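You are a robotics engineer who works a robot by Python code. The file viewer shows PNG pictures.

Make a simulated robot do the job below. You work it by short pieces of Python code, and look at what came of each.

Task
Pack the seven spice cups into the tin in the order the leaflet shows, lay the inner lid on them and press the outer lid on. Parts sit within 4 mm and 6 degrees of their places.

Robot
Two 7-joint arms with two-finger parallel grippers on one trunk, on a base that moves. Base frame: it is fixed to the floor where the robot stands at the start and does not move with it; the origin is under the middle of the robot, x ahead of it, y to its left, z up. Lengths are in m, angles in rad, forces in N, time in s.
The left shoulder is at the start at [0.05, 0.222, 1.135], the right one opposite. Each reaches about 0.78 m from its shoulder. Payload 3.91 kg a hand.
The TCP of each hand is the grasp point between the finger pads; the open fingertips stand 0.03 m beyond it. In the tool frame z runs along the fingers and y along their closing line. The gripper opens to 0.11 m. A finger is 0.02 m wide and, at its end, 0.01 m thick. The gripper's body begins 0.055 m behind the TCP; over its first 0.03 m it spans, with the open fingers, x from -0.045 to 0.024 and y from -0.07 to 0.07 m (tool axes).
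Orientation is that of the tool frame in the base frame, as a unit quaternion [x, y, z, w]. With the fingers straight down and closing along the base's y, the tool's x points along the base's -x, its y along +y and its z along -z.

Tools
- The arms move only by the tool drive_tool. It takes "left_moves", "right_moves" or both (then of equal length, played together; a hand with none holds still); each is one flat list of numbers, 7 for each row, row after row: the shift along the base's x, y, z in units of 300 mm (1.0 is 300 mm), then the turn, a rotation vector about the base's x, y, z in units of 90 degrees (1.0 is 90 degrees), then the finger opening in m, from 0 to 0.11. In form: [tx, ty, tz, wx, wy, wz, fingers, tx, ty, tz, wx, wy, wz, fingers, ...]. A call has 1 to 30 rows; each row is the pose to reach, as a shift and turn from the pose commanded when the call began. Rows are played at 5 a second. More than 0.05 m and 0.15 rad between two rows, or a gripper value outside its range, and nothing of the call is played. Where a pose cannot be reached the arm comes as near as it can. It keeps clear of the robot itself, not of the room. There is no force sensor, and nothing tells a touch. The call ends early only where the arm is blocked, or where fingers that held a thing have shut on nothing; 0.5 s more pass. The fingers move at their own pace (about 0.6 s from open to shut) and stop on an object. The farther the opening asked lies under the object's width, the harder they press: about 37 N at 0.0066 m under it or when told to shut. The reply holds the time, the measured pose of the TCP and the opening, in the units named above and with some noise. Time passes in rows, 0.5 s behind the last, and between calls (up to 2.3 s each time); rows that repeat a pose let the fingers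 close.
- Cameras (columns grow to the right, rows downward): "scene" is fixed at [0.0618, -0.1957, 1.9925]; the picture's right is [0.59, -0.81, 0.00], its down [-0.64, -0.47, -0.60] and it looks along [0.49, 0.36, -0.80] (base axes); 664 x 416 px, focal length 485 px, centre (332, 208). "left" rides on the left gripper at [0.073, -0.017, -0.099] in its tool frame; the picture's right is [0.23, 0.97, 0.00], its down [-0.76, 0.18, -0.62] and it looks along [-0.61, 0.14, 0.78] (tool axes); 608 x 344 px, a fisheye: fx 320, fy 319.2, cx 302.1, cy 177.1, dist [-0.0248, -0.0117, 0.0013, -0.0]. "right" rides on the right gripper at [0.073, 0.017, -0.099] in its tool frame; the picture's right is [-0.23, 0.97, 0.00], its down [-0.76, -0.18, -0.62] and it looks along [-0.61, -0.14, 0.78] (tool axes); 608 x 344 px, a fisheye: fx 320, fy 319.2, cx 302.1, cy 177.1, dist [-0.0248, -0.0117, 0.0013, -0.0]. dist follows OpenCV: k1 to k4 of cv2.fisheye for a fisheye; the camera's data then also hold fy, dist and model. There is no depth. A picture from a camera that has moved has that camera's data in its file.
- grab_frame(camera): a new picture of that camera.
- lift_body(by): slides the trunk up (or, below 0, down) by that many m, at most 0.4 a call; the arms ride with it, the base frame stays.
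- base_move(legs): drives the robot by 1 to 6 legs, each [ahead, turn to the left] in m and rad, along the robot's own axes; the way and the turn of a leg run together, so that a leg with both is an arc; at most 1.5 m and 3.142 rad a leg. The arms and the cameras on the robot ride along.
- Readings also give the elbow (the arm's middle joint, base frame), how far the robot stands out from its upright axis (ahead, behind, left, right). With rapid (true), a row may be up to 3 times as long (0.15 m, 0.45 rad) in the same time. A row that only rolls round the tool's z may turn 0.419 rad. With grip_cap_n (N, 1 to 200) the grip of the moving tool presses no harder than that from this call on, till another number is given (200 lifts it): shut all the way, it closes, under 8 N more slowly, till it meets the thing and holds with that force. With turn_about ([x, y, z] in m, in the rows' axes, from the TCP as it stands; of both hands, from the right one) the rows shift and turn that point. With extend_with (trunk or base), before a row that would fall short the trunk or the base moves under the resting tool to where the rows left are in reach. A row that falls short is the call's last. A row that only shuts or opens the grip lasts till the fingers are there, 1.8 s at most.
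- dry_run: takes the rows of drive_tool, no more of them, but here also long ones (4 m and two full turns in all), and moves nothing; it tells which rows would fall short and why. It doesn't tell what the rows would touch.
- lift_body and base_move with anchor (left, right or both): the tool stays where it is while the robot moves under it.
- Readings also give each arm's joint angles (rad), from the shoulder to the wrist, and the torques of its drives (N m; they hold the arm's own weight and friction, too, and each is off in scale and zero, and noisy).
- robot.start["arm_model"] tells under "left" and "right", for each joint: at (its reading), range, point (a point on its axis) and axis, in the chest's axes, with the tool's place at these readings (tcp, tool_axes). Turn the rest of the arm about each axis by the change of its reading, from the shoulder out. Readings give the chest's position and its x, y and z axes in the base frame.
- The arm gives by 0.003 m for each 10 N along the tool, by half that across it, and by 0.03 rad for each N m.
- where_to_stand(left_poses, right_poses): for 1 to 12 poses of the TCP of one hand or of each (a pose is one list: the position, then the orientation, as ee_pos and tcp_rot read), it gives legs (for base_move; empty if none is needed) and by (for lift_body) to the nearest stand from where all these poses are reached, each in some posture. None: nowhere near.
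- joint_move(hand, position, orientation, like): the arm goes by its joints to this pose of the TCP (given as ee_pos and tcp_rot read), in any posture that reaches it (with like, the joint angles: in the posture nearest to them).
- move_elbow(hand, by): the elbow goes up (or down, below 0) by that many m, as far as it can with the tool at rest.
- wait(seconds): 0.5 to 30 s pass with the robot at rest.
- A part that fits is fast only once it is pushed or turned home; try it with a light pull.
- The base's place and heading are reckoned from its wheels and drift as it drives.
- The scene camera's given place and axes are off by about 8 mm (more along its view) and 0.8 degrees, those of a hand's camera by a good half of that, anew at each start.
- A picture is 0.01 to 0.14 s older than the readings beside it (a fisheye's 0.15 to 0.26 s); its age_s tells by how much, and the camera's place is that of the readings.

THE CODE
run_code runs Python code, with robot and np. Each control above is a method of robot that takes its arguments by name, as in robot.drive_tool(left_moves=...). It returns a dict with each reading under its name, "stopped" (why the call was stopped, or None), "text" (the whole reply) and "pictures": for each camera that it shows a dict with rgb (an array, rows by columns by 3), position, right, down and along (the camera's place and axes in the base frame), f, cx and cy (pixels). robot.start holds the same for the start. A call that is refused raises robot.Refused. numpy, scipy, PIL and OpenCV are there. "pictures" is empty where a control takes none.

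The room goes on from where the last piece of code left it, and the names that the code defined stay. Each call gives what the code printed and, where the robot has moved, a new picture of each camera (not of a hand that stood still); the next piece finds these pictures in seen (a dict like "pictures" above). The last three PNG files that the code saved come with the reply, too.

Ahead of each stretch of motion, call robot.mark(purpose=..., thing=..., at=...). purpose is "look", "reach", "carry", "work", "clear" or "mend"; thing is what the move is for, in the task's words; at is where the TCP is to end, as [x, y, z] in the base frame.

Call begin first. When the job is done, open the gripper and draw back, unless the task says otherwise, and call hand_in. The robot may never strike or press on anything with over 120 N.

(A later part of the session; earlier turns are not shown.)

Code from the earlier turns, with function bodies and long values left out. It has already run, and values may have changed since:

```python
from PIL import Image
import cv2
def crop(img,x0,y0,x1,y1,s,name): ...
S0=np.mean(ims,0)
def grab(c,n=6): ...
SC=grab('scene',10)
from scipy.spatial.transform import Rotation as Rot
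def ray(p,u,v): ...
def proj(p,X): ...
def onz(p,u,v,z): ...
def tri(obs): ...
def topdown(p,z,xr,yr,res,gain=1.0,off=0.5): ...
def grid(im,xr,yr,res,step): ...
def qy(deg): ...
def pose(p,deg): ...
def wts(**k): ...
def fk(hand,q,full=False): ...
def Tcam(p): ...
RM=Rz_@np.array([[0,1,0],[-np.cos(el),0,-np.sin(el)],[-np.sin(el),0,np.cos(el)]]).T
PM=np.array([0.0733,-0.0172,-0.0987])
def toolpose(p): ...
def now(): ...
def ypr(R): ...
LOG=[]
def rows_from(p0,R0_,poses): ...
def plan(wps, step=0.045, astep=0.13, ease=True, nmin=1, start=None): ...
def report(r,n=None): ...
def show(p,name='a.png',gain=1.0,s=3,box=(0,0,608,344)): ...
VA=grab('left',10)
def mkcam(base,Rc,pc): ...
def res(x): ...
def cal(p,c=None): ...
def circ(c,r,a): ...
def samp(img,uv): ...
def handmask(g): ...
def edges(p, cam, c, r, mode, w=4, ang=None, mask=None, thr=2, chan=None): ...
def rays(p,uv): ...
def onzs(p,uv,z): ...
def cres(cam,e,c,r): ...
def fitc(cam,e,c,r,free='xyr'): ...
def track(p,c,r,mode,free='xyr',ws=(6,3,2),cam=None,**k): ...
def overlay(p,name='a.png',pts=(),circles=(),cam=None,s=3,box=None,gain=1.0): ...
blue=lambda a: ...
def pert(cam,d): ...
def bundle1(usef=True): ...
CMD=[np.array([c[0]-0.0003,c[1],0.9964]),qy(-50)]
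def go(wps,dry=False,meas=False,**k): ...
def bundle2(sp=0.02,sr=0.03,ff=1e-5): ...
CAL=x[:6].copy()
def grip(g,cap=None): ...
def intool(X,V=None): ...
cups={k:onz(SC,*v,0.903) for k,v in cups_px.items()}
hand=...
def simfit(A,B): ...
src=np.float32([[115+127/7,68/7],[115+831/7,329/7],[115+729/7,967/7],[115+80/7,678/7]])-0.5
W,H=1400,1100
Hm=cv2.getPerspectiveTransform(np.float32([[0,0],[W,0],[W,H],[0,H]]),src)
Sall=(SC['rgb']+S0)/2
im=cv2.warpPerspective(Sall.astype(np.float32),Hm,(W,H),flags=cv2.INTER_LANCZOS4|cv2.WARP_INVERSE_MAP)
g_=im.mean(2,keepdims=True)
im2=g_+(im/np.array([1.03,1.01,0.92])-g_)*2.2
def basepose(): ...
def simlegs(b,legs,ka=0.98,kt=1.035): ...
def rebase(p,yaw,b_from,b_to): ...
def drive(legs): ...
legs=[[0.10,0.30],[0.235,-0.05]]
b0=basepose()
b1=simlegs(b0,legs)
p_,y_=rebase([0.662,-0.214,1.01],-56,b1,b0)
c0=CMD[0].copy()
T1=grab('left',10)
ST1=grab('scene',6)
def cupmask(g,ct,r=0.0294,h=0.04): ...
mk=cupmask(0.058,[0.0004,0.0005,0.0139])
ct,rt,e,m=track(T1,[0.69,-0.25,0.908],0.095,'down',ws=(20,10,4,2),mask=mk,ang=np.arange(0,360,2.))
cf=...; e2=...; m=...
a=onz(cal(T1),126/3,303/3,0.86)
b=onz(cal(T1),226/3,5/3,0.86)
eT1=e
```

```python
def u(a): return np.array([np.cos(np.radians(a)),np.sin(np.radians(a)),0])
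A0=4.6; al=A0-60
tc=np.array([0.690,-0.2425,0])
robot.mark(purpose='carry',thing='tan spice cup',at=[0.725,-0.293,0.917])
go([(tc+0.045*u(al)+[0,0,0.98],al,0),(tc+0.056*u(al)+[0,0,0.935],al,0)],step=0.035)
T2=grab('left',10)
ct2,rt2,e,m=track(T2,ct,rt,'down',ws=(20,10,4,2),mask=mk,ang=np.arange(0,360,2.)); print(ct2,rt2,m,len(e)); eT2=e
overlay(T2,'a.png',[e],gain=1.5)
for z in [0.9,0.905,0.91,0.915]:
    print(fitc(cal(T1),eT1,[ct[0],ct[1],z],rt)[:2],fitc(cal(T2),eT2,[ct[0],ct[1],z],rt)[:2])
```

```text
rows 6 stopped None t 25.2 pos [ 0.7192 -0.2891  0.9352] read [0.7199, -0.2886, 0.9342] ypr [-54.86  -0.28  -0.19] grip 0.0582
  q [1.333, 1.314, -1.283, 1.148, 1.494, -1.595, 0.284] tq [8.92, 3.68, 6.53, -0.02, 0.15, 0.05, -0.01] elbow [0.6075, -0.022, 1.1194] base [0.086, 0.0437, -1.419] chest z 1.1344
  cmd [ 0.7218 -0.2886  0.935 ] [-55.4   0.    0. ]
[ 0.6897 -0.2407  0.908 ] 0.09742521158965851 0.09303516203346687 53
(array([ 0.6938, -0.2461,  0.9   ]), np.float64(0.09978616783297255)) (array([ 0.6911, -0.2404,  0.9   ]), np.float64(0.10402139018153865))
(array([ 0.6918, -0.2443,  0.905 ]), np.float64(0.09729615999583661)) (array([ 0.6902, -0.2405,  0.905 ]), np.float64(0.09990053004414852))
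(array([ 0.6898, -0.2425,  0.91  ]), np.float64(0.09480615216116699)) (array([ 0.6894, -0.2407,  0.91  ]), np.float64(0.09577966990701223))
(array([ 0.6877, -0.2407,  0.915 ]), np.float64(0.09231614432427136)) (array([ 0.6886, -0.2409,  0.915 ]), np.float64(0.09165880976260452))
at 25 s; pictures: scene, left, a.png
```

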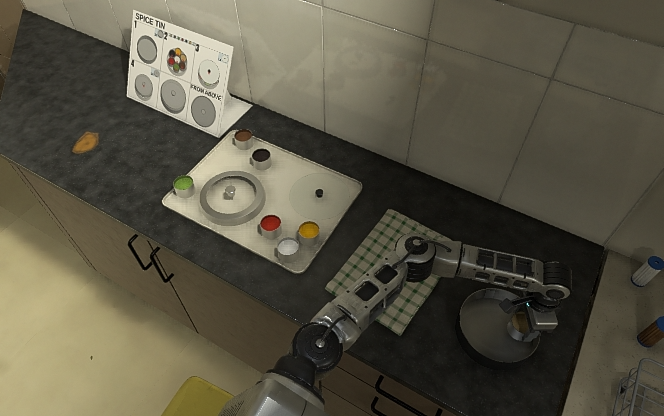

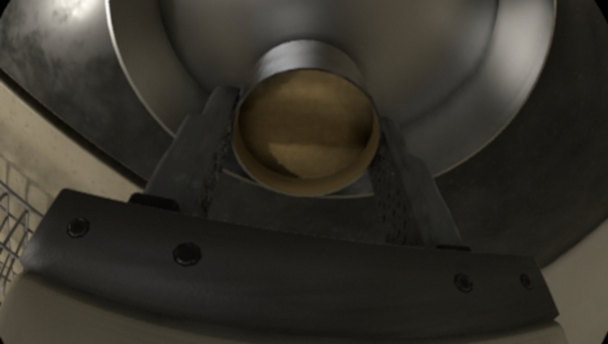

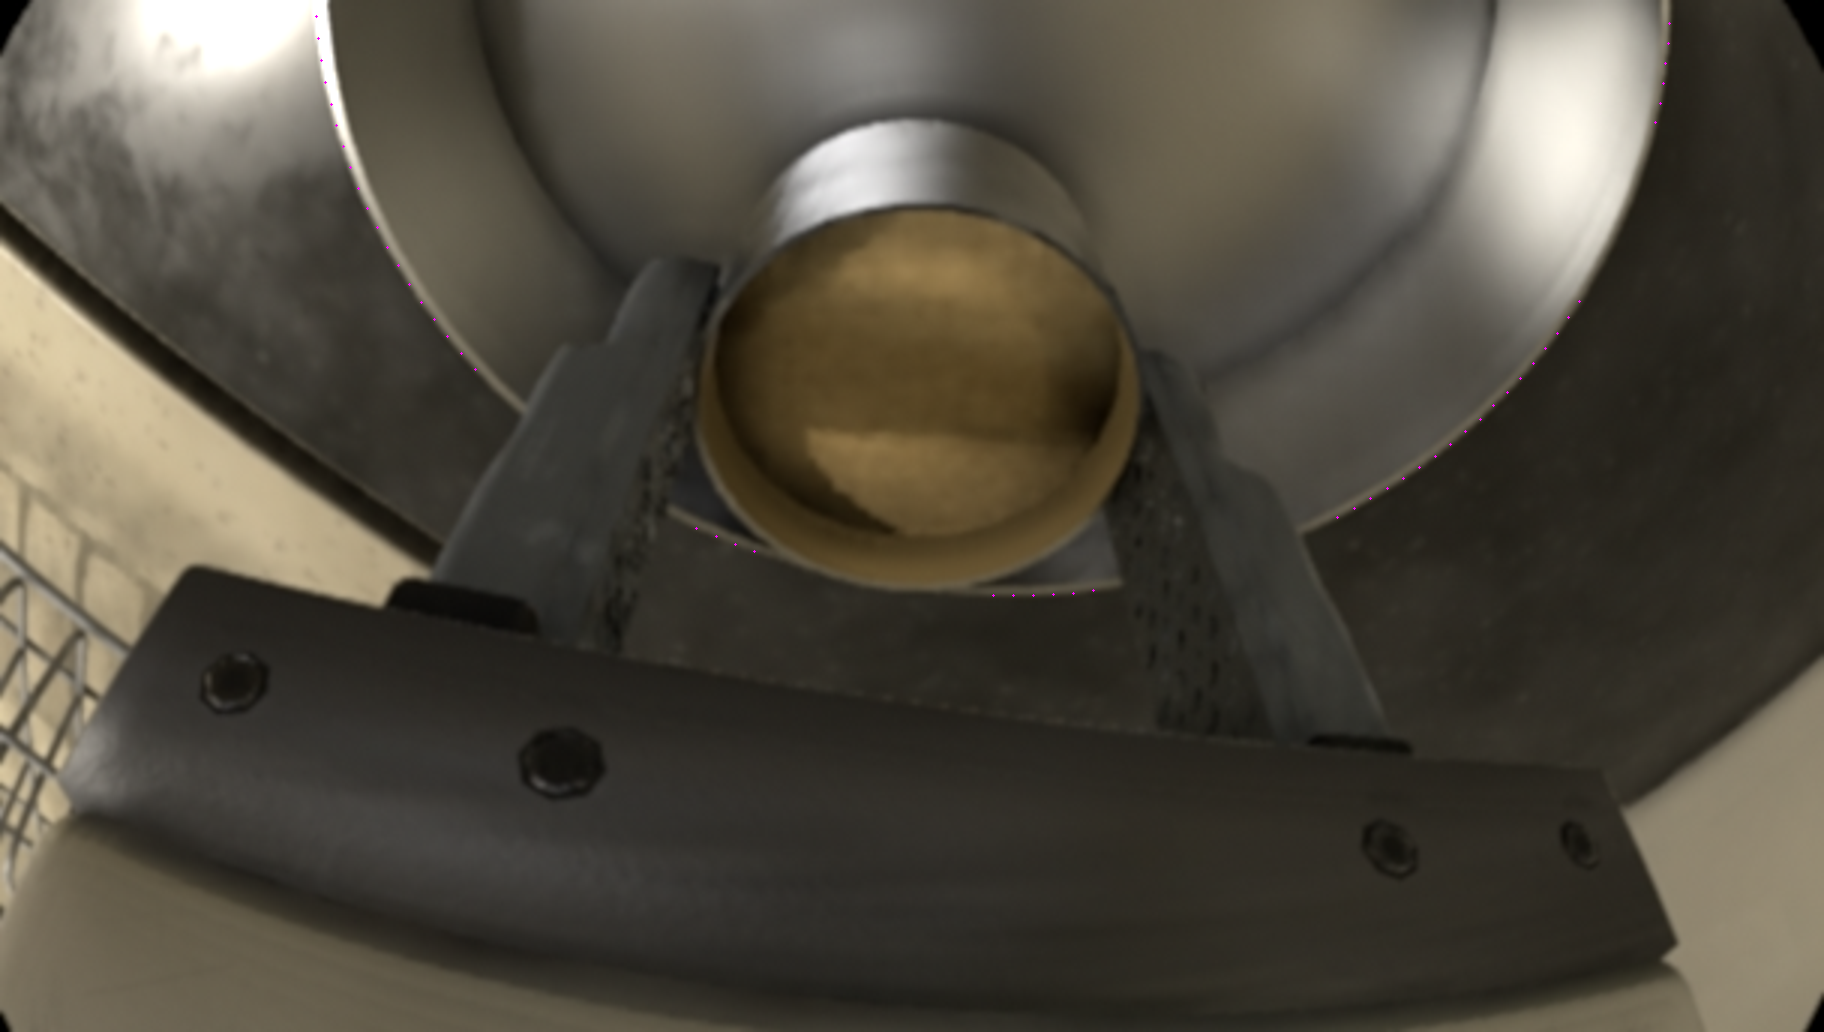

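```python
RT=0.094
def tinfit(V,c0,mask,ws=(15,8,4,2),free='xyz'):
    c_,r_,e,m=track(V,c0,RT,'down',free=free,ws=ws,mask=mask,ang=np.arange(0,360,1.5)); print('tin',c_,round(r_,4),round(m,2),len(e)); return c_,e
ct2,e=tinfit(T2,[0.689,-0.2408,0.912],mk)
cf,rf,e2,m=track(T2,[ct2[0],ct2[1],0.862],RT-0.0013,'valley',free='z',ws=(7,4),mask=mk,thr=0.2,ang=np.r_[-40:40:2.,200:280:2.]); print(cf,m,len(e2), fitc(cal(T2),e2,cf,rf,'xyz')[0], fitc(cal(T2),e2,cf,rf,'zr')[:2])
HC=np.array([0.0004,0.0005,0.0139])
def held(V,h=None):
    p,R=toolpose(V); return p+R.apply(HC if h is None else h)
def polar(c,t): d=np.array(c)-t; return round(np.hypot(d[0],d[1]),4),round(np.degrees(np.arctan2(d[1],d[0])),1),round(d[2],4)
print(polar(held(T2),ct2))
d=ct2+0.0612*u(al)-held(T2); d[2]=-0.015; print(d)
go([(CMD[0]+d,al,0)],nmin=2)
T3=grab('left',10); ct3,e=tinfit(T3,ct2,mk); print(polar(held(T3),ct3))
overlay(T3,'a.png',[e],gain=1.5,circles=[([ct3[0],ct3[1],ct3[2]-0.05],RT-0.0013)])
```

```text
tin [ 0.689  -0.2408  0.9122] 0.094 0.08 73
[ 0.689  -0.2408  0.8618] 0.20090502952998493 37 [ 0.689  -0.2407  0.8619] (array([ 0.689 , -0.2408,  0.8622]), np.float64(0.09242644147015265))
(np.float64(0.0566), np.float64(-57.6), np.float64(0.0091))
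[ 0.0044 -0.0026 -0.015 ]
rows 2 stopped None t 26.1 pos [ 0.7246 -0.292   0.9197] read [0.7247, -0.2925, 0.9189] ypr [-54.88  -0.27  -0.19] grip 0.0582
  q [1.304, 1.292, -1.288, 1.101, 1.497, -1.559, 0.258] tq [9.16, 3.77, 6.21, -0.21, -0.03, 0.04, -0.05] elbow [0.6056, -0.0279, 1.1138] base [0.086, 0.0437, -1.419] chest z 1.1344
  cmd [ 0.7262 -0.2912  0.92  ] [-55.4   0.    0. ]
tin [ 0.6907 -0.2427  0.9103] 0.094 0.1 98
(np.float64(0.0596), np.float64(-55.0), np.float64(-0.0045))
at 26 s; pictures: scene, left, a.png
```

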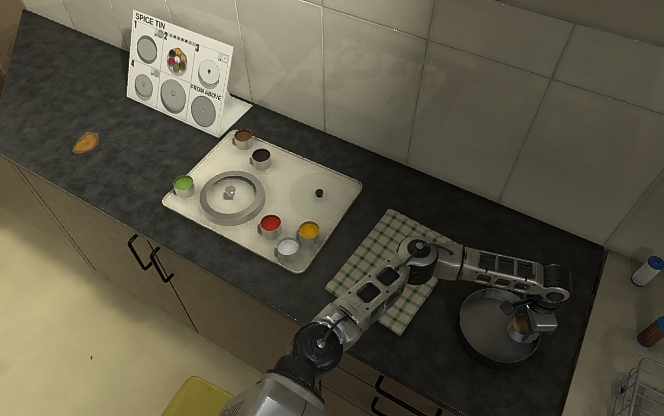

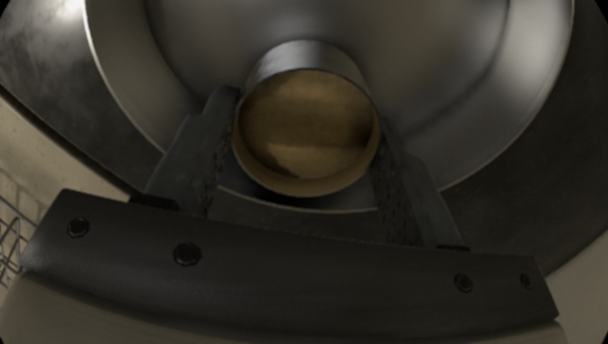

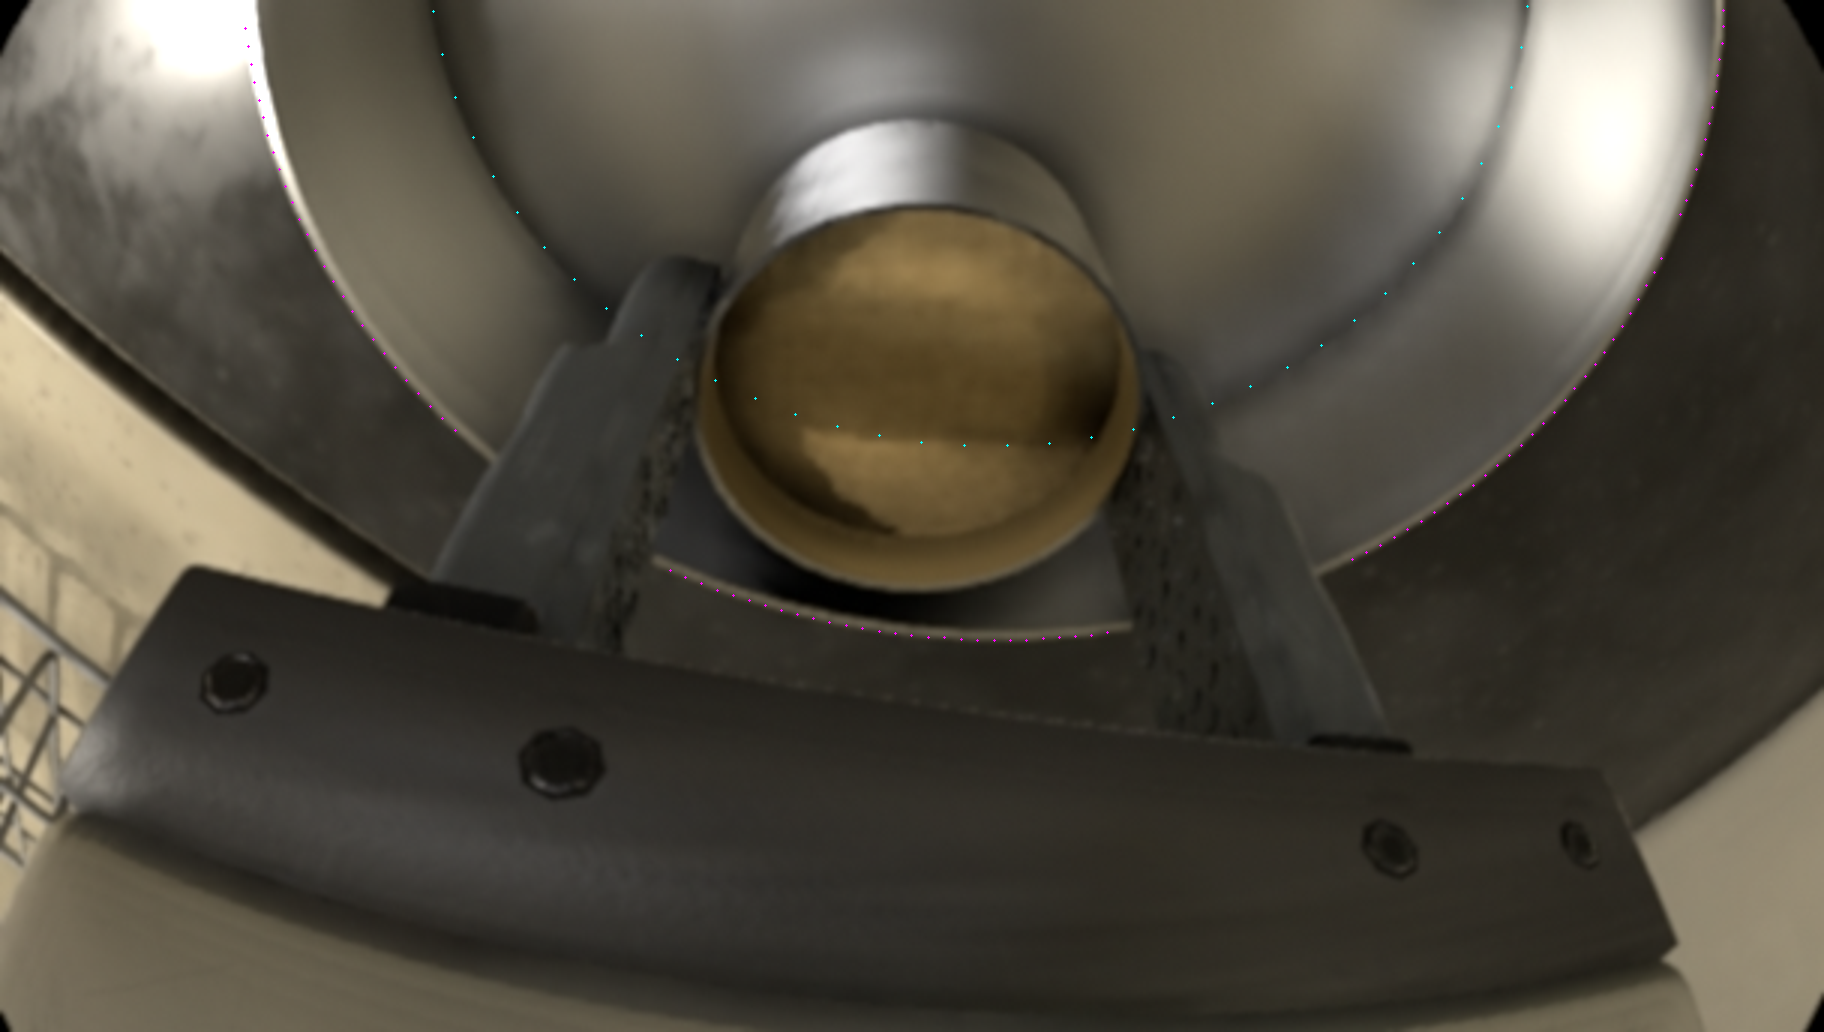

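```python
d=ct3+0.0618*u(al)-held(T3); d[2]=-0.0058; print(d)
go([(CMD[0]+d,al,0)],nmin=2)
T4=grab('left',10); ct4,e=tinfit(T4,ct3,mk); print(polar(held(T4),ct4))
def heldfit(V,h0,g,mode='ridge',r=0.0289,chan=blue,ws=(4,2,2)):
    c_,r_,e,m=track(V,held(V,h0),r,mode,free='xyz',chan=chan,ws=ws,thr=1.0,ang=np.arange(0,360,3.)); h=intool(c_,V); print('held',h,round(m,2),len(e)); return h,e
for V in (T1,T2,T3,T4): h_,e2=heldfit(V,HC,0.058)
overlay(T4,'a.png',[e,e2],gain=1.5)
```

```text
[ 0.001  -0.0021 -0.0058]
rows 2 stopped None t 26.7 pos [ 0.7249 -0.2922  0.9168] read [0.7239, -0.2916, 0.9164] ypr [-55.    -0.15  -0.02] grip 0.0582
  q [1.297, 1.285, -1.288, 1.089, 1.496, -1.55, 0.255] tq [8.04, 2.95, 5.14, -0.08, 0.07, 0.26, -0.02] elbow [0.6055, -0.0295, 1.1144] base [0.086, 0.0437, -1.419] chest z 1.1345
  cmd [ 0.7272 -0.2932  0.9142] [-55.4   0.    0. ]
tin [ 0.6905 -0.2415  0.9105] 0.094 0.1 98
(np.float64(0.0609), np.float64(-55.4), np.float64(-0.0076))
held [-0.0001 -0.0005  0.0136] 0.58 88
held [-0.0004  0.0001  0.0143] 0.2 93
held [-0.0004  0.0001  0.0142] 0.2 92
held [-0.0005  0.0001  0.0144] 0.3 96
at 27 s; pictures: scene, left, a.png
```

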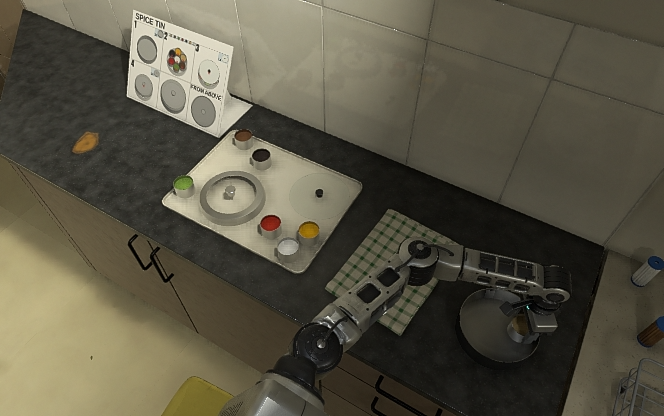

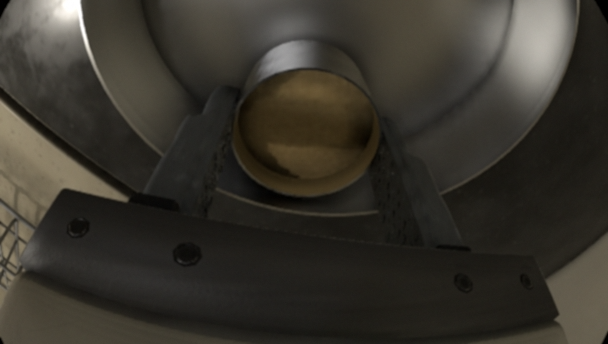

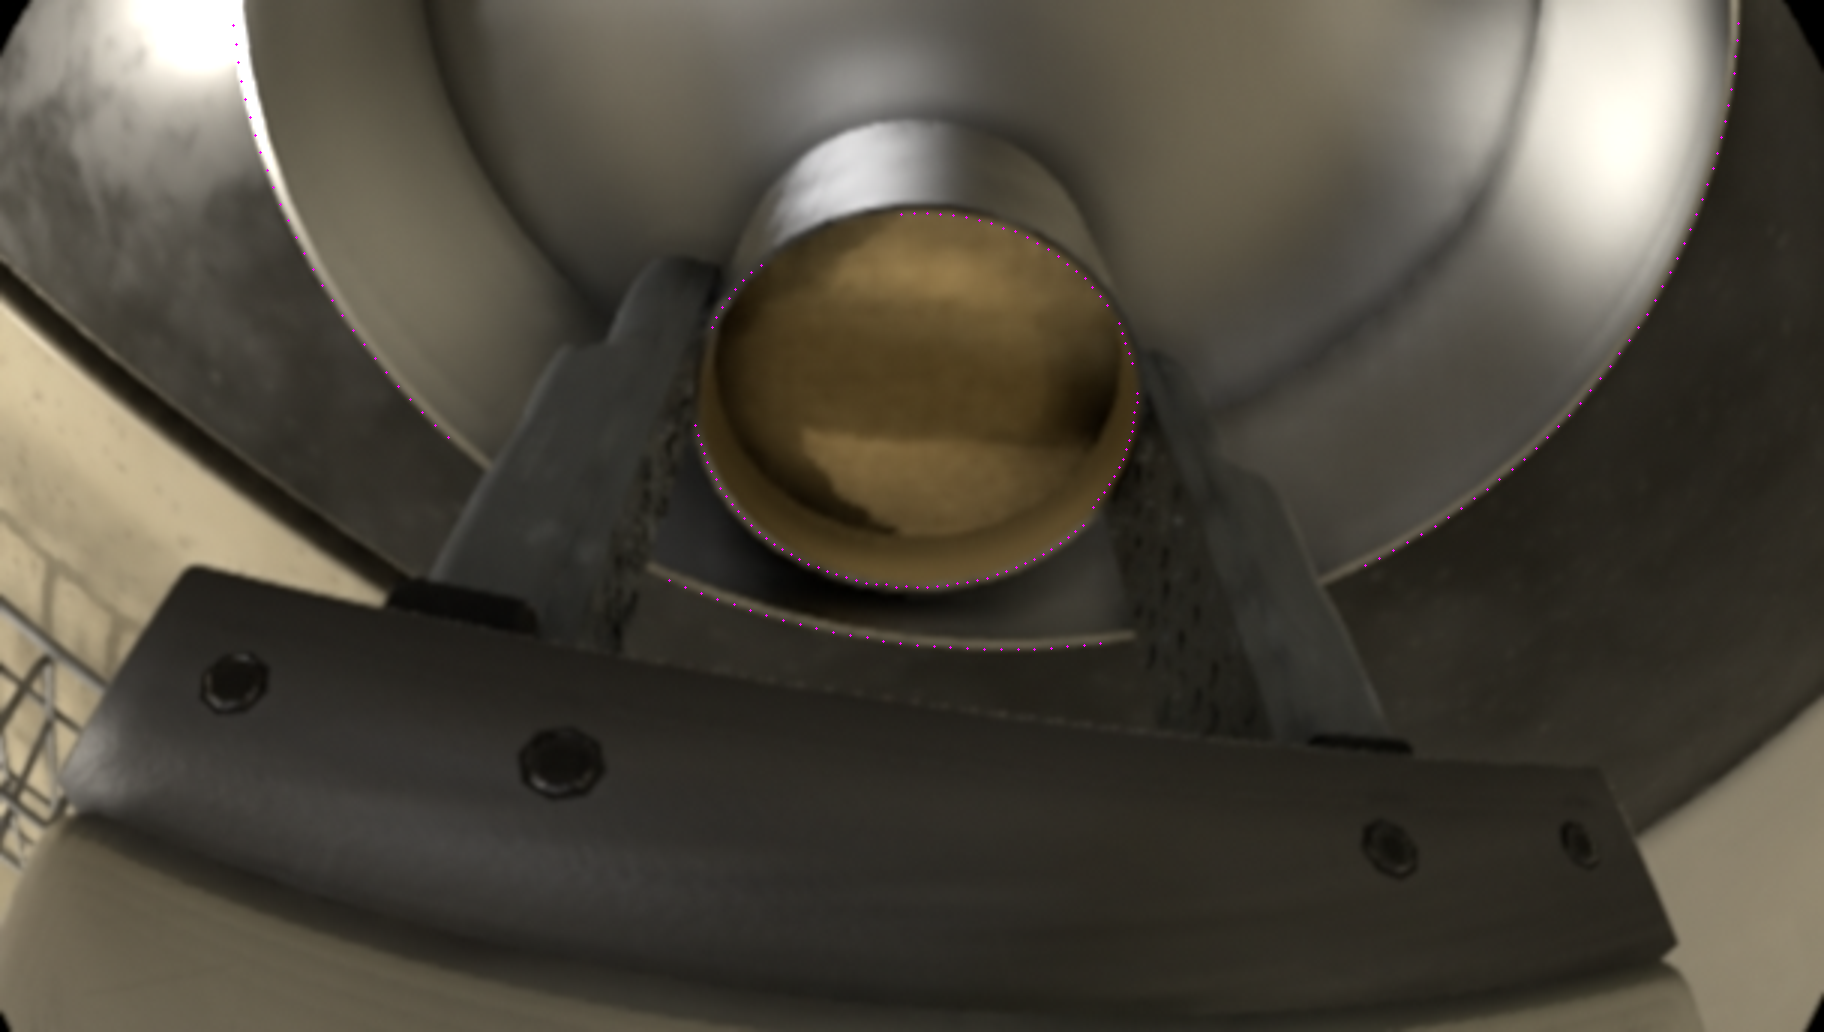

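```python
robot.mark(purpose='clear',thing='tan spice cup',at=[0.70,-0.2,1.0])
grip(0.068)
T5=grab('left',10); mk5=cupmask(0.068,HC); ct5,e=tinfit(T5,ct4,mk5); h_,e2=heldfit(T5,HC,0.068); print(polar(held(T5,h_),ct5))
overlay(T5,'a.png',[e,e2],gain=1.5)
def simfit2(A,B):
    a=np.array(A)[:,0]+1j*np.array(A)[:,1]; b=np.array(B)[:,0]+1j*np.array(B)[:,1]
    k=np.vdot(a-a.mean(),b-b.mean())/np.vdot(a-a.mean(),a-a.mean())
    return lambda p:(lambda w:np.array([w.real,w.imag]))(k*(p[0]+1j*p[1]-a.mean())+b.mean())
s2o=simfit2([cups[k] for k in hand],[hand[k] for k in hand])
CUP={k:np.r_[s2o(cups[k]),0.903] for k in cups}; print(CUP)
br=onz(SC,219.1,138.1,0.86); bl=onz(SC,126.4,96.9,0.86); bb=onz(SC,253.5,105.5,0.86); print('leaflet',s2o(br),s2o(bl),s2o(bb))
ax=(bl-br)/np.linalg.norm(bl-br); d=ray(SC,233.7,47); tr=SC['position']+d*((br-SC['position'])@ax)/(d@ax); print('top right',tr,s2o(tr))
for z in (0.2,0.4,0.6): print(z,onz(ST1,193,376,z),onz(ST1,238,399,z))
```

```text
rows 1 stopped None t 27.2 pos [ 0.7242 -0.2925  0.9134] read [0.7247, -0.2928, 0.9133] ypr [-54.96   0.03  -0.13] grip 0.068
  q [1.293, 1.285, -1.29, 1.091, 1.496, -1.546, 0.257] tq [8.85, 4.52, 5.91, -0.17, 0.14, 0.05, -0.02] elbow [0.6055, -0.0295, 1.1144] base [0.086, 0.0437, -1.419] chest z 1.1344
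tin [ 0.6891 -0.2413  0.9102] 0.094 0.1 98
held [0.002  0.0001 0.0103] 0.29 106
(np.float64(0.0601), np.float64(-55.5), np.float64(-0.0071))
{'brown': array([0.8387, 0.6902, 0.903 ]), 'black': array([0.8019, 0.5851, 0.903 ]), 'tan': array([0.7857, 0.4994, 0.903 ]), 'green': array([0.5815, 0.7073, 0.903 ]), 'red': array([0.613 , 0.3952, 0.903 ]), 'yellow': array([0.655, 0.292, 0.903]), 'white': array([0.5783, 0.3067, 0.903 ])}
leaflet [0.8127 0.7842] [0.7804 1.2079] [1.0056 0.7942]
top right [0.9134 0.8001 1.1171] [0.9647 0.7957]
0.2 [0.23  0.562 0.2  ] [0.2678 0.3727 0.2   ]
0.4 [0.2112 0.4775 0.4   ] [0.2448 0.3093 0.4   ]
0.6 [0.1924 0.3929 0.6   ] [0.2218 0.2459 0.6   ]
at 27 s; pictures: scene, left, a.png
```

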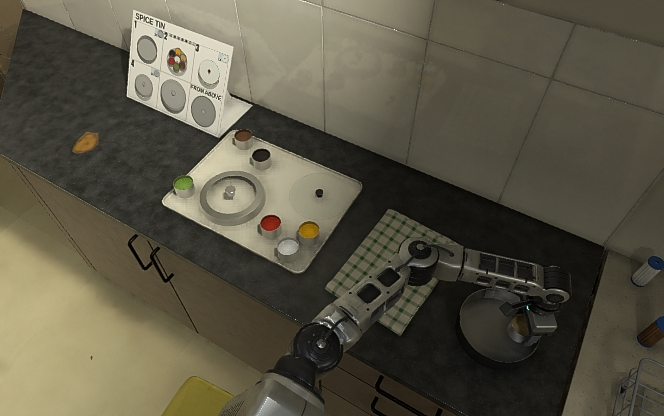

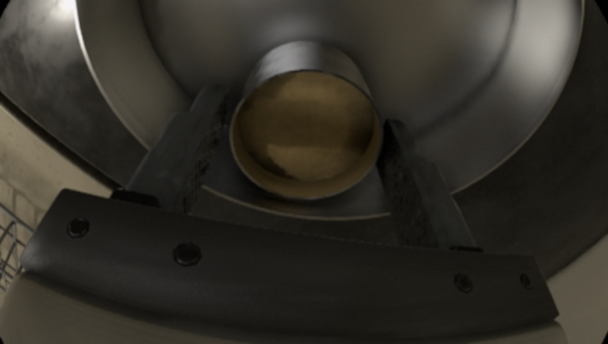

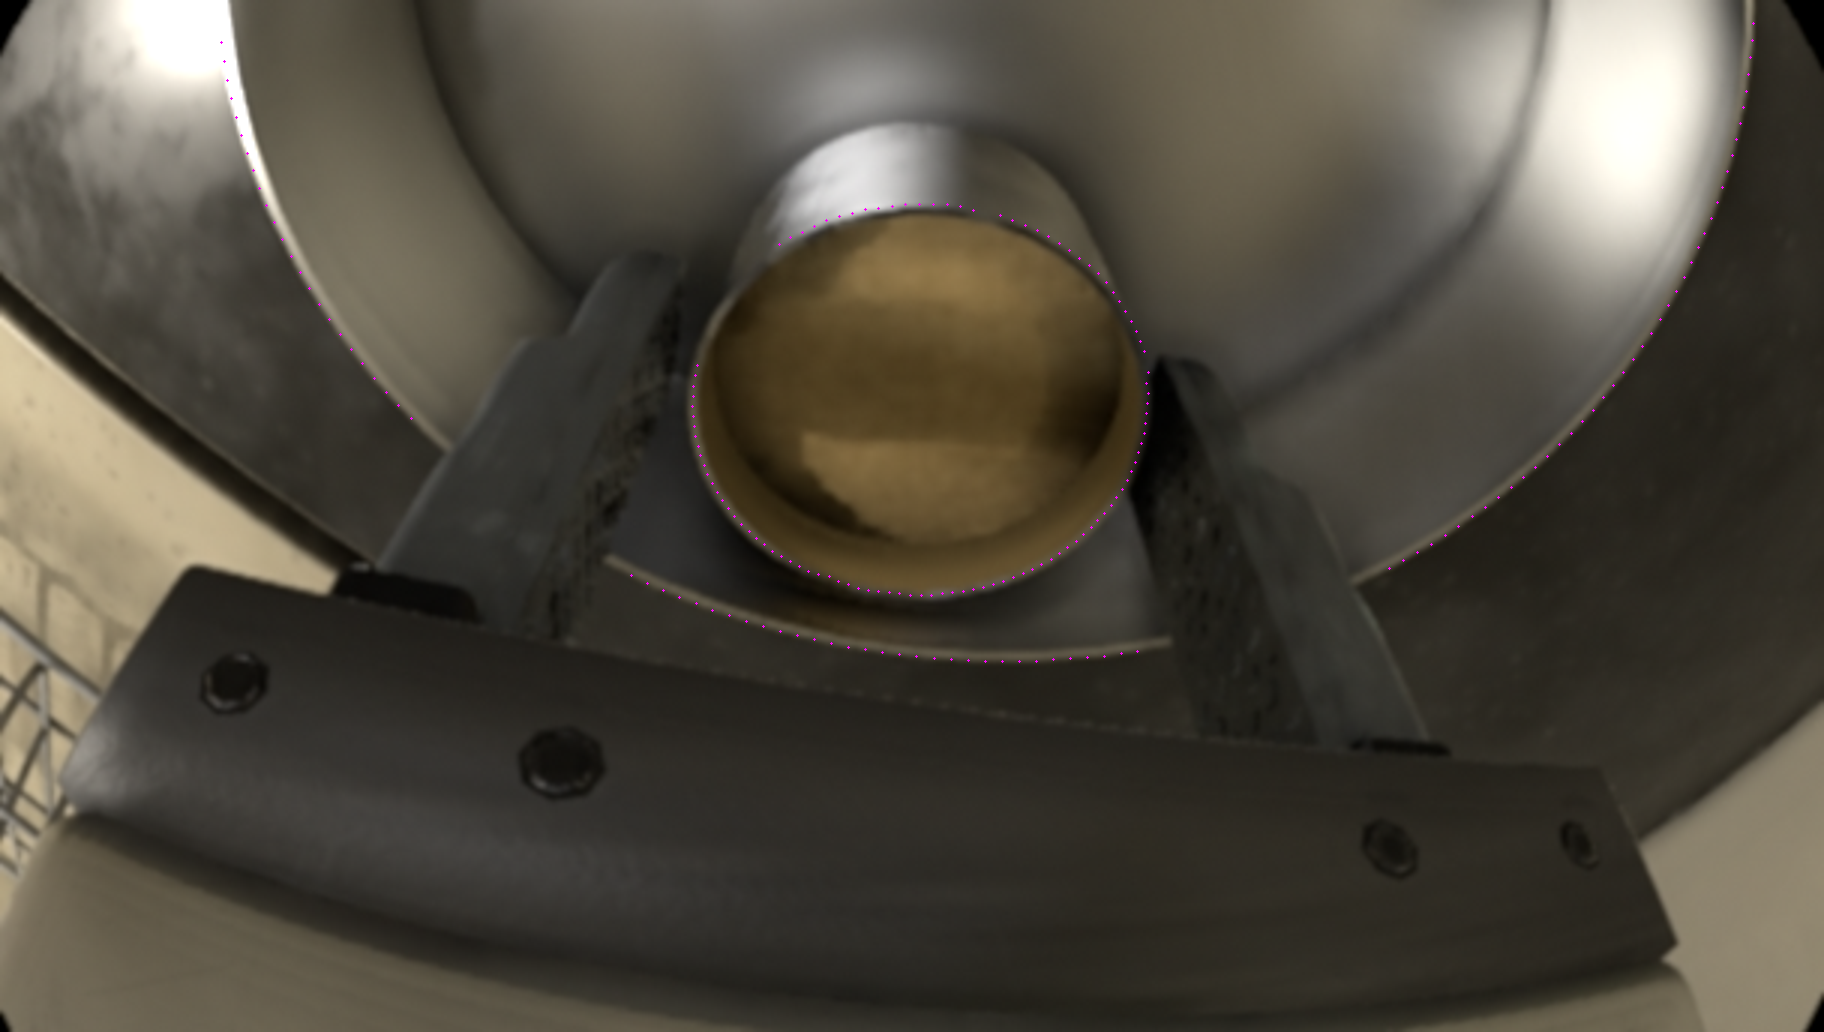

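```python
def dedge(b): return (np.array([0.4757,-0.3158])-b[:2])@u(4.6)[:2]
legs=[[-0.09,-0.19],[-0.28,0],[-0.18,0.12]]
b0=basepose(); b1=simlegs(b0,legs); print(b1,np.degrees(b1[2]),dedge(b0),dedge(b1))
def shoulder(b): return b[:2]+Rot.from_euler('z',b[2]).apply([0.05,0.222,0])[:2]
print(np.linalg.norm(shoulder(b1)-CUP['brown'][:2]))
p_,y_=rebase([0.815,0.665,1.01],51,b1,b0); print(p_,y_)
pg,yg=rebase(CUP['brown']+[0,0,0.018],51,b1,b0)
c0=CMD[0].copy()
W=[([c0[0],c0[1],0.955],al,0.068),([0.72,-0.26,1.0],-45,0.075),(p_,y_,0.085)]
go(W+[(pg,yg,0.085)],dry=True)
```

```text
[ 0.0906  0.582  -1.4914] -85.45379035478663 0.3596132156381748 0.3118982444311566
0.5413720645547344
[0.8025 0.1789 1.01  ] 55.15107922572281
19 every row is in reach
at 27 s; pictures: scene
```

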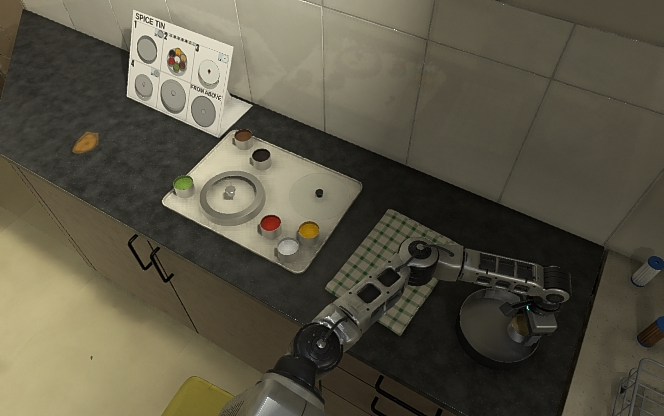

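```python
robot.mark(purpose='reach',thing='brown spice cup',at=[0.839,0.69,0.921])
go(W)
drive([[-0.09,-0.19],[-0.27,0],[-0.17,0.12]])
B1=grab('left',10); SB1=grab('scene',6); show(B1,gain=1.1)
```

```text
rows 17 stopped None t 31.2 pos [0.7994 0.1792 1.0107] read [0.8005, 0.1807, 1.0089] ypr [55.49 -0.07 -0.25] grip 0.085
  q [1.461, 2.293, -1.372, 1.152, 1.59, -1.703, 1.253] tq [-5.41, 1.72, 6.24, -0.36, 0.01, 0.07, 0.04] elbow [0.5199, 0.2429, 1.1591] base [0.086, 0.0437, -1.419] chest z 1.1363
  cmd [0.8025 0.1789 1.01  ] [55.15  0.    0.  ]
rows None stopped None t 35.3 pos [0.8083 0.6564 1.0098] read [0.8099, 0.6568, 1.0101] ypr [51.59 -0.09 -0.25] grip 0.085
  q [1.461, 2.293, -1.372, 1.154, 1.59, -1.703, 1.253] tq [-4.55, 2.25, 6.16, -0.51, 0.09, -0.01, 0.0] elbow [0.5316, 0.7384, 1.158] base [0.0821, 0.5651, -1.483] chest z 1.1369
  cmd [0.8114 0.6559 1.01  ] [51.25  0.    0.  ] out [0.433, 0.293, 0.783, 0.437]
at 35 s; pictures: scene, right, left, a.png
```

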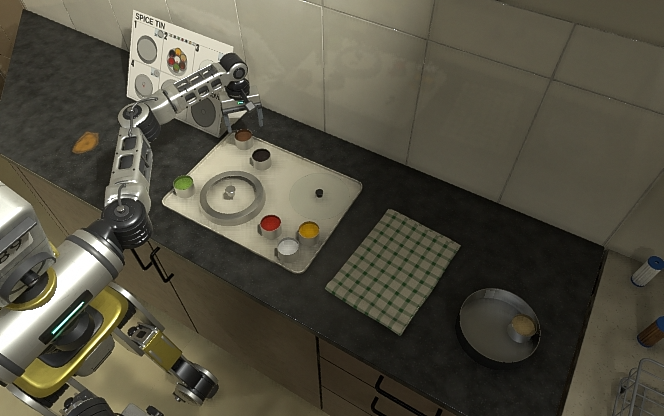

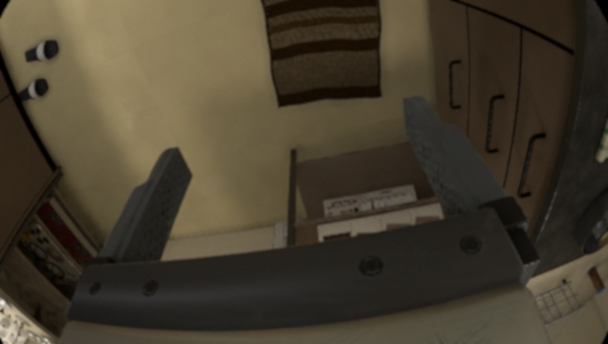

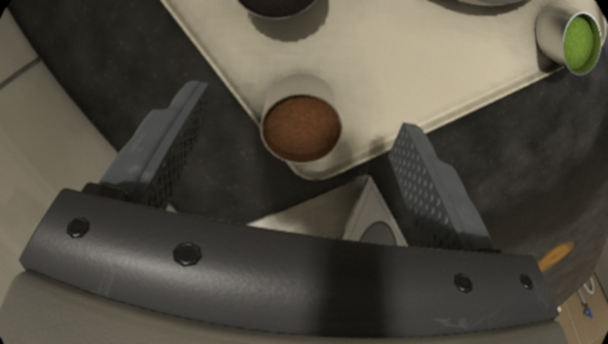

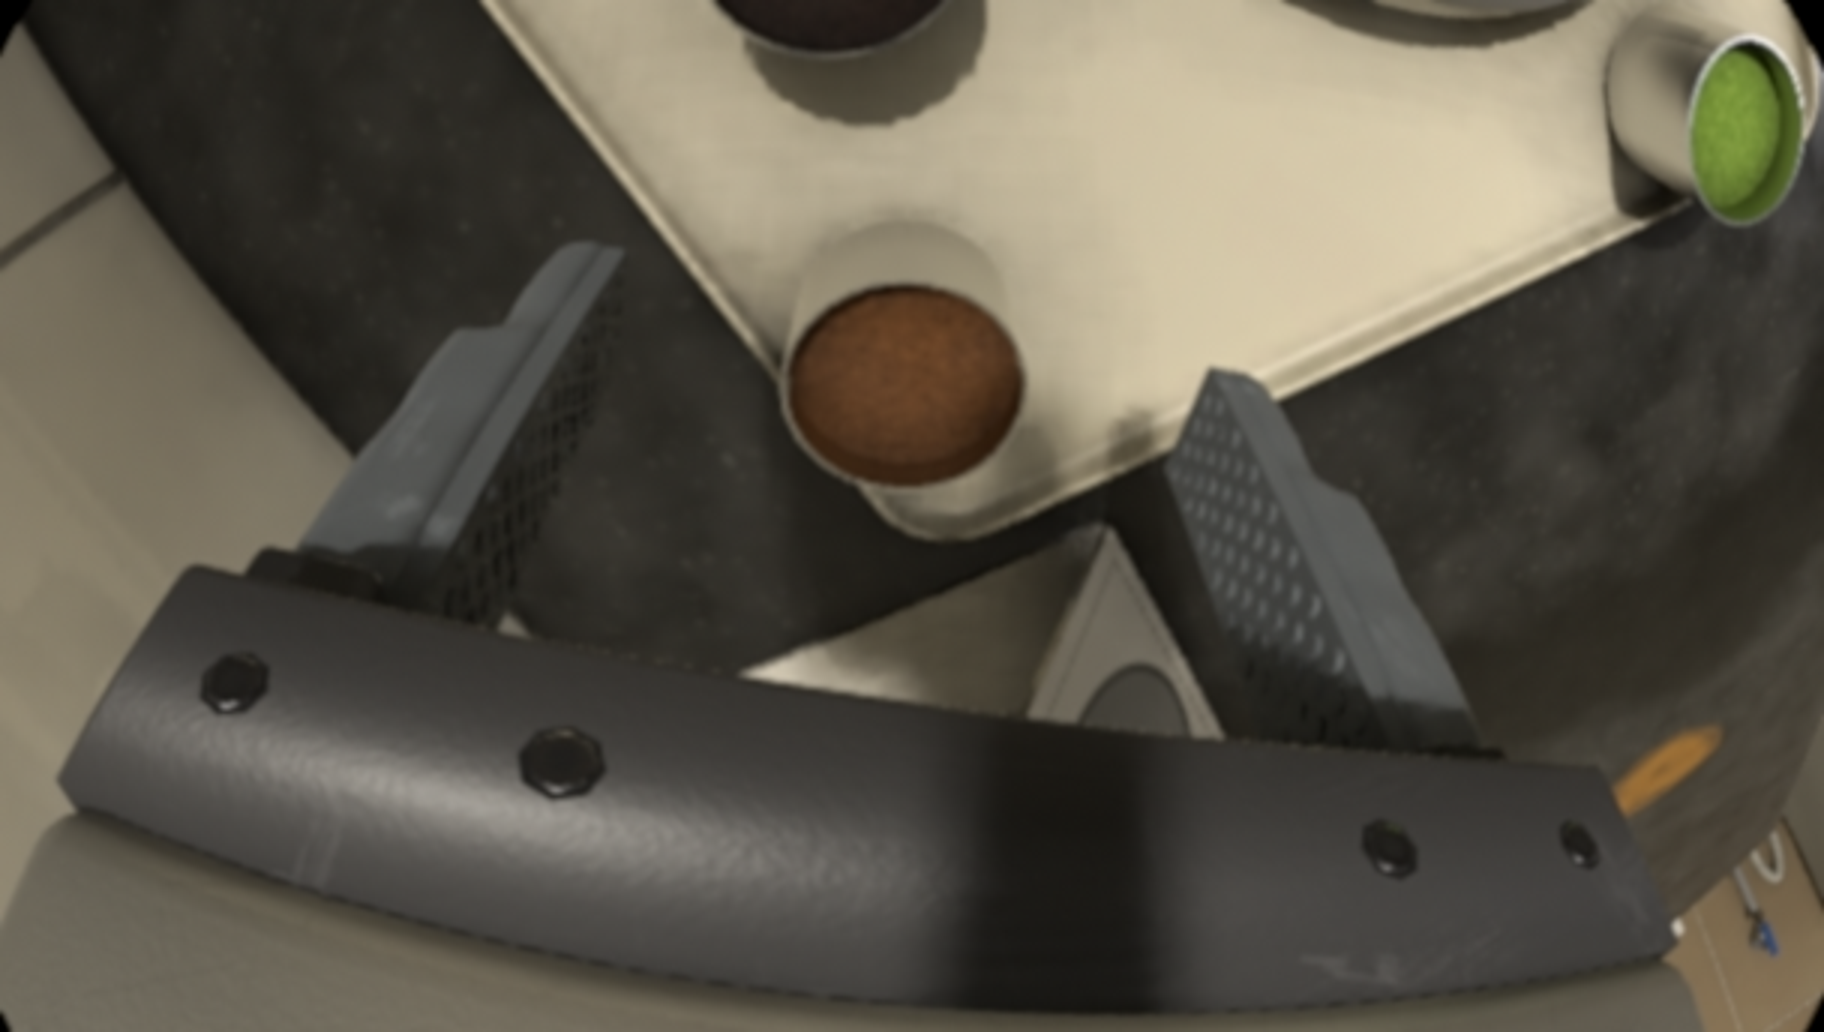

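```python
cb,rb,e,m=track(B1,onz(cal(B1),906/3,385/3,0.903),0.0285,'up',chan=blue); print(cb,rb,m)
cg,rg,e,m=track(B1,onz(cal(B1),1746/3,131/3,0.903),0.0285,'up',chan=blue); print('green',cg,rg,m)
print('leaflet corner',onz(cal(B1),1110/3,530/3,0.86))
print('wheel',[onz(SB1,218,384,z) for z in (0.05,0.1)],[onz(SB1,205,405,z) for z in (0.05,0.1)])
p,R=now(); t=cb+(CMD[0]-p)*[0.5,0.5,0]
robot.mark(purpose='reach',thing='brown spice cup',at=[float(t[0]),float(t[1]),0.922])
go([([t[0]-0.002,t[1]-0.003,0.965],52,0.085),([t[0],t[1],0.924],52,0.08)],step=0.035)
B2=grab('left',10)
chroma=lambda a:a[...,0]-a[...,2]
c2,r2,e,m=track(B2,cb,0.0288,'up',chan=blue,ws=(12,6,3,2)); print(intool(c2),r2,m)
overlay(B2,'a.png',[e],gain=1.3)
```

```text
[0.8321 0.7002 0.903 ] 0.02815860946739143 0.18715932326974144
green [0.5776 0.7131 0.903 ] 0.02739516671618473 0.1050336381613326
leaflet corner [0.8061 0.7979 0.86  ]
wheel [array([0.2804, 0.5231, 0.05  ]), array([0.2748, 0.5046, 0.1   ])] [array([0.1935, 0.5072, 0.05  ]), array([0.1901, 0.4891, 0.1   ])]
rows 4 stopped None t 37.0 pos [0.8304 0.7019 0.9228] read [0.8294, 0.7013, 0.9233] ypr [52.12  0.01 -0.07] grip 0.0793
  q [1.641, 2.243, -1.634, 0.911, 1.543, -1.536, 1.065] tq [-5.82, -0.43, 5.55, -0.32, 0.05, 0.01, 0.0] elbow [0.5415, 0.7278, 1.1247] base [0.0821, 0.5655, -1.483] chest z 1.1377
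  cmd [0.8337 0.7    0.924 ] [52.  0.  0.]
[ 0.     -0.0008  0.0198] 0.028734305110297724 0.2961416345289867
at 37 s; pictures: scene, left, a.png
```

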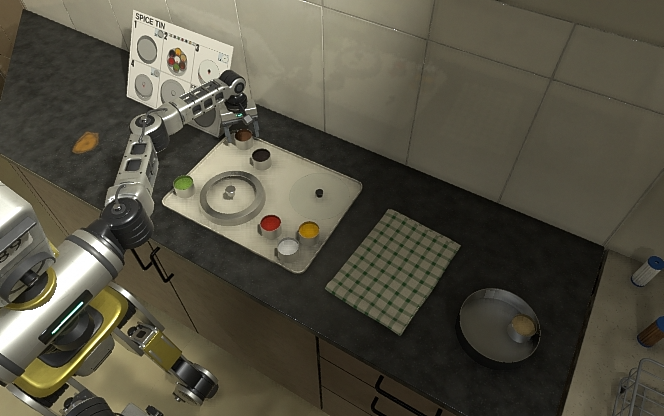

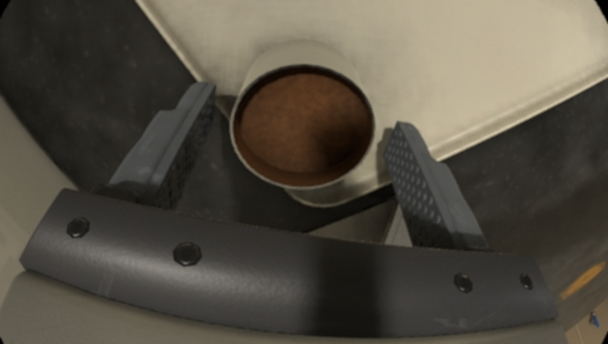

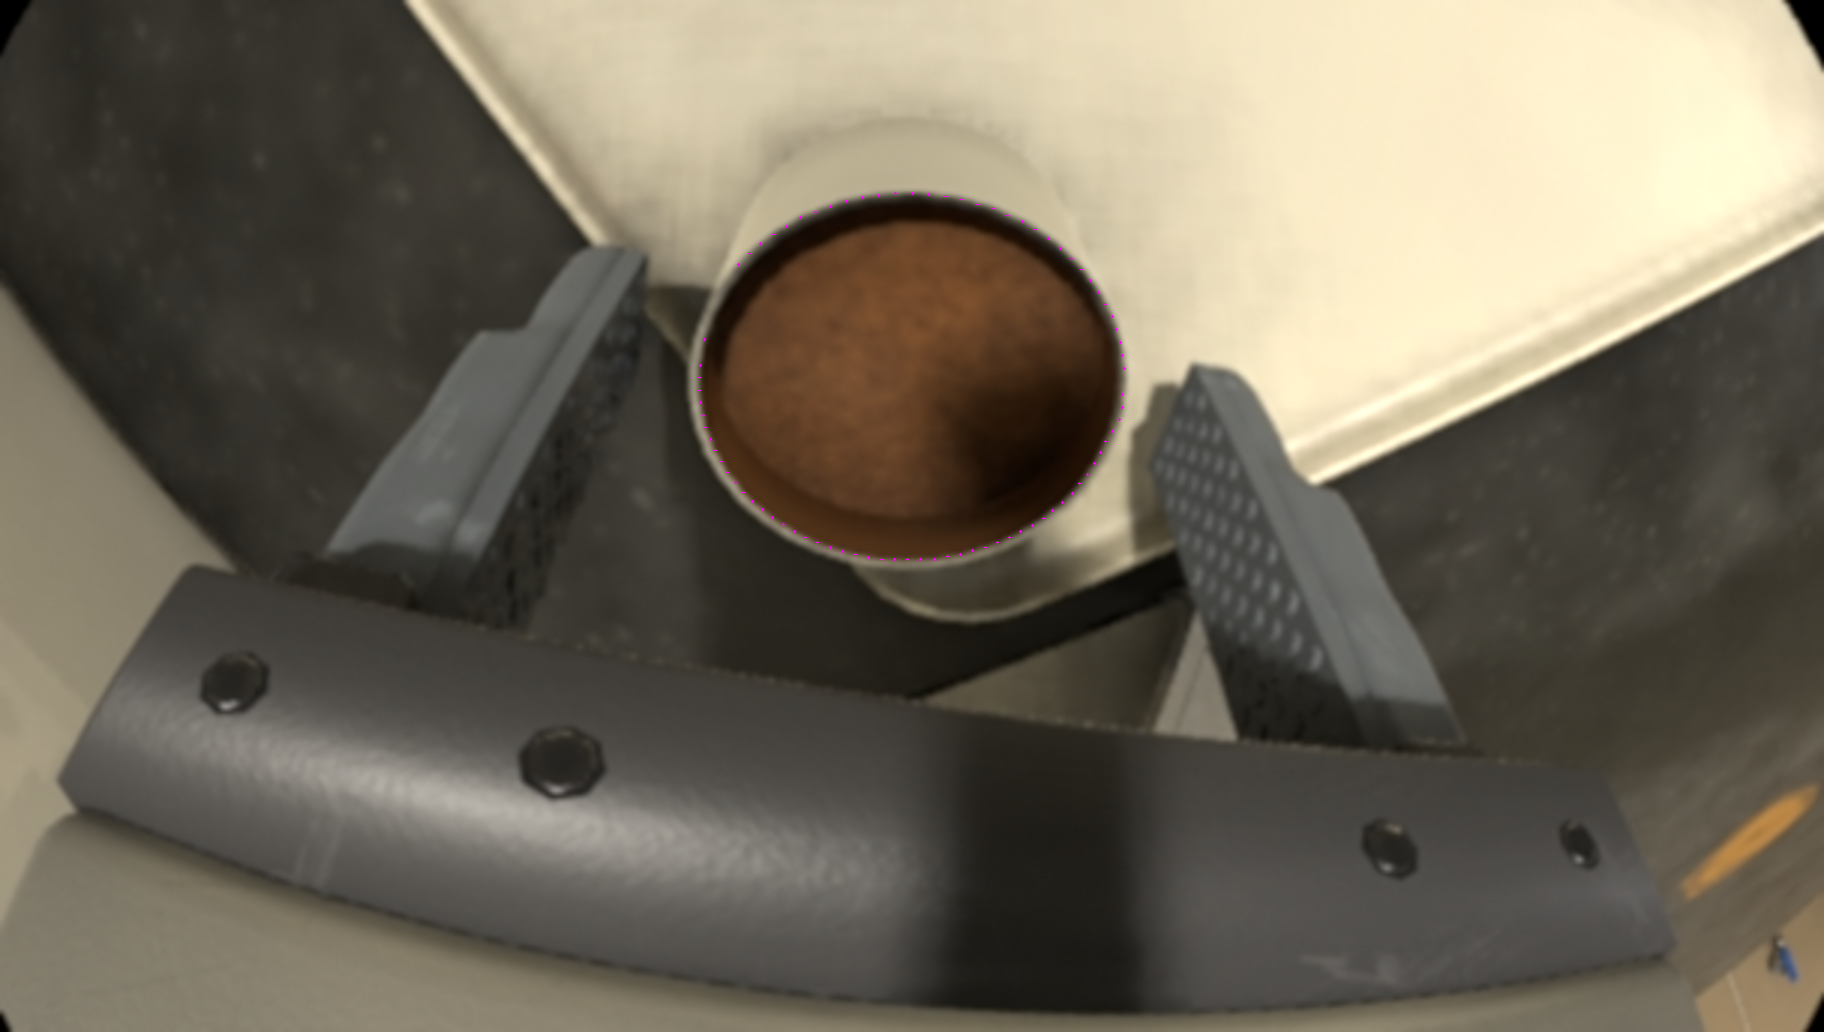

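```python
r=grip(0,20)
assert 0.055<r['left_grip_width']<0.061
B3=grab('left',10)
TIN=np.array([0.688,-0.238,0.9105])
legs=[[0.48,0]]; b0=basepose(); b1=simlegs(b0,legs); al=A0-120
p_,y_=rebase(TIN*[1,1,0]+0.06*u(al)+[0,0,1.0],al+167,b1,b0); print(b1,p_,y_)
robot.mark(purpose='carry',thing='brown spice cup',at=[0.662,-0.295,0.923])
c0=CMD[0].copy()
go([([c0[0],c0[1],0.968],52,0),([0.82,0.64,1.005],52,0),([0.76,0.42,1.005],52,0),(p_,y_,0)])
drive(legs)
T1=grab('left',10)
HC=np.array([0,0.0003,0.0198]); mk=cupmask(0.058,HC)
ct,e=tinfit(T1,TIN,mk,ws=(25,12,5,2))
overlay(T1,'a.png',[e],gain=1.5)
```

```text
rows 1 stopped None t 38.4 pos [0.8304 0.702  0.9228] read [0.8295, 0.7013, 0.9233] ypr [52.13 -0.02 -0.07] grip 0.0581
  q [1.639, 2.243, -1.634, 0.913, 1.543, -1.536, 1.066] tq [-5.54, -0.17, 5.52, 0.03, 0.1, 0.06, 0.01] elbow [0.5415, 0.7278, 1.1247] base [0.0821, 0.5655, -1.483] chest z 1.1377
[ 0.1233  0.0969 -1.483 ] [0.621  0.1764 1.    ] 51.599999999999994
rows 17 stopped None t 42.2 pos [0.6177 0.1773 0.9996] read [0.6157, 0.1769, 1.0014] ypr [52.14  0.06 -0.16] grip 0.0581
  q [1.447, 1.283, -1.229, 1.398, 1.494, -1.785, 2.498] tq [9.38, 2.55, 6.85, 0.26, 0.09, 0.11, -0.04] elbow [0.6016, 0.4575, 1.1307] base [0.0821, 0.5655, -1.483] chest z 1.1381
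  cmd [0.621  0.1764 1.    ] [51.6  0.   0. ]
rows None stopped None t 45.0 pos [ 0.6629 -0.3047  0.9989] read [0.6632, -0.3038, 1.0002] ypr [52.38 -0.04  0.01] grip 0.0581
  q [1.447, 1.285, -1.227, 1.398, 1.494, -1.785, 2.496] tq [9.76, 2.17, 6.74, 0.19, 0.06, -0.01, -0.02] elbow [0.6501, -0.0223, 1.1324] base [0.1296, 0.0857, -1.477] chest z 1.1378
  cmd [ 0.6663 -0.3056  1.    ] [51.84  0.    0.  ] out [0.527, 0.293, 0.56, 0.437]
tin [ 0.6964 -0.2432  0.911 ] 0.094 0.1 82
at 45 s; pictures: scene, right, left, a.png
```

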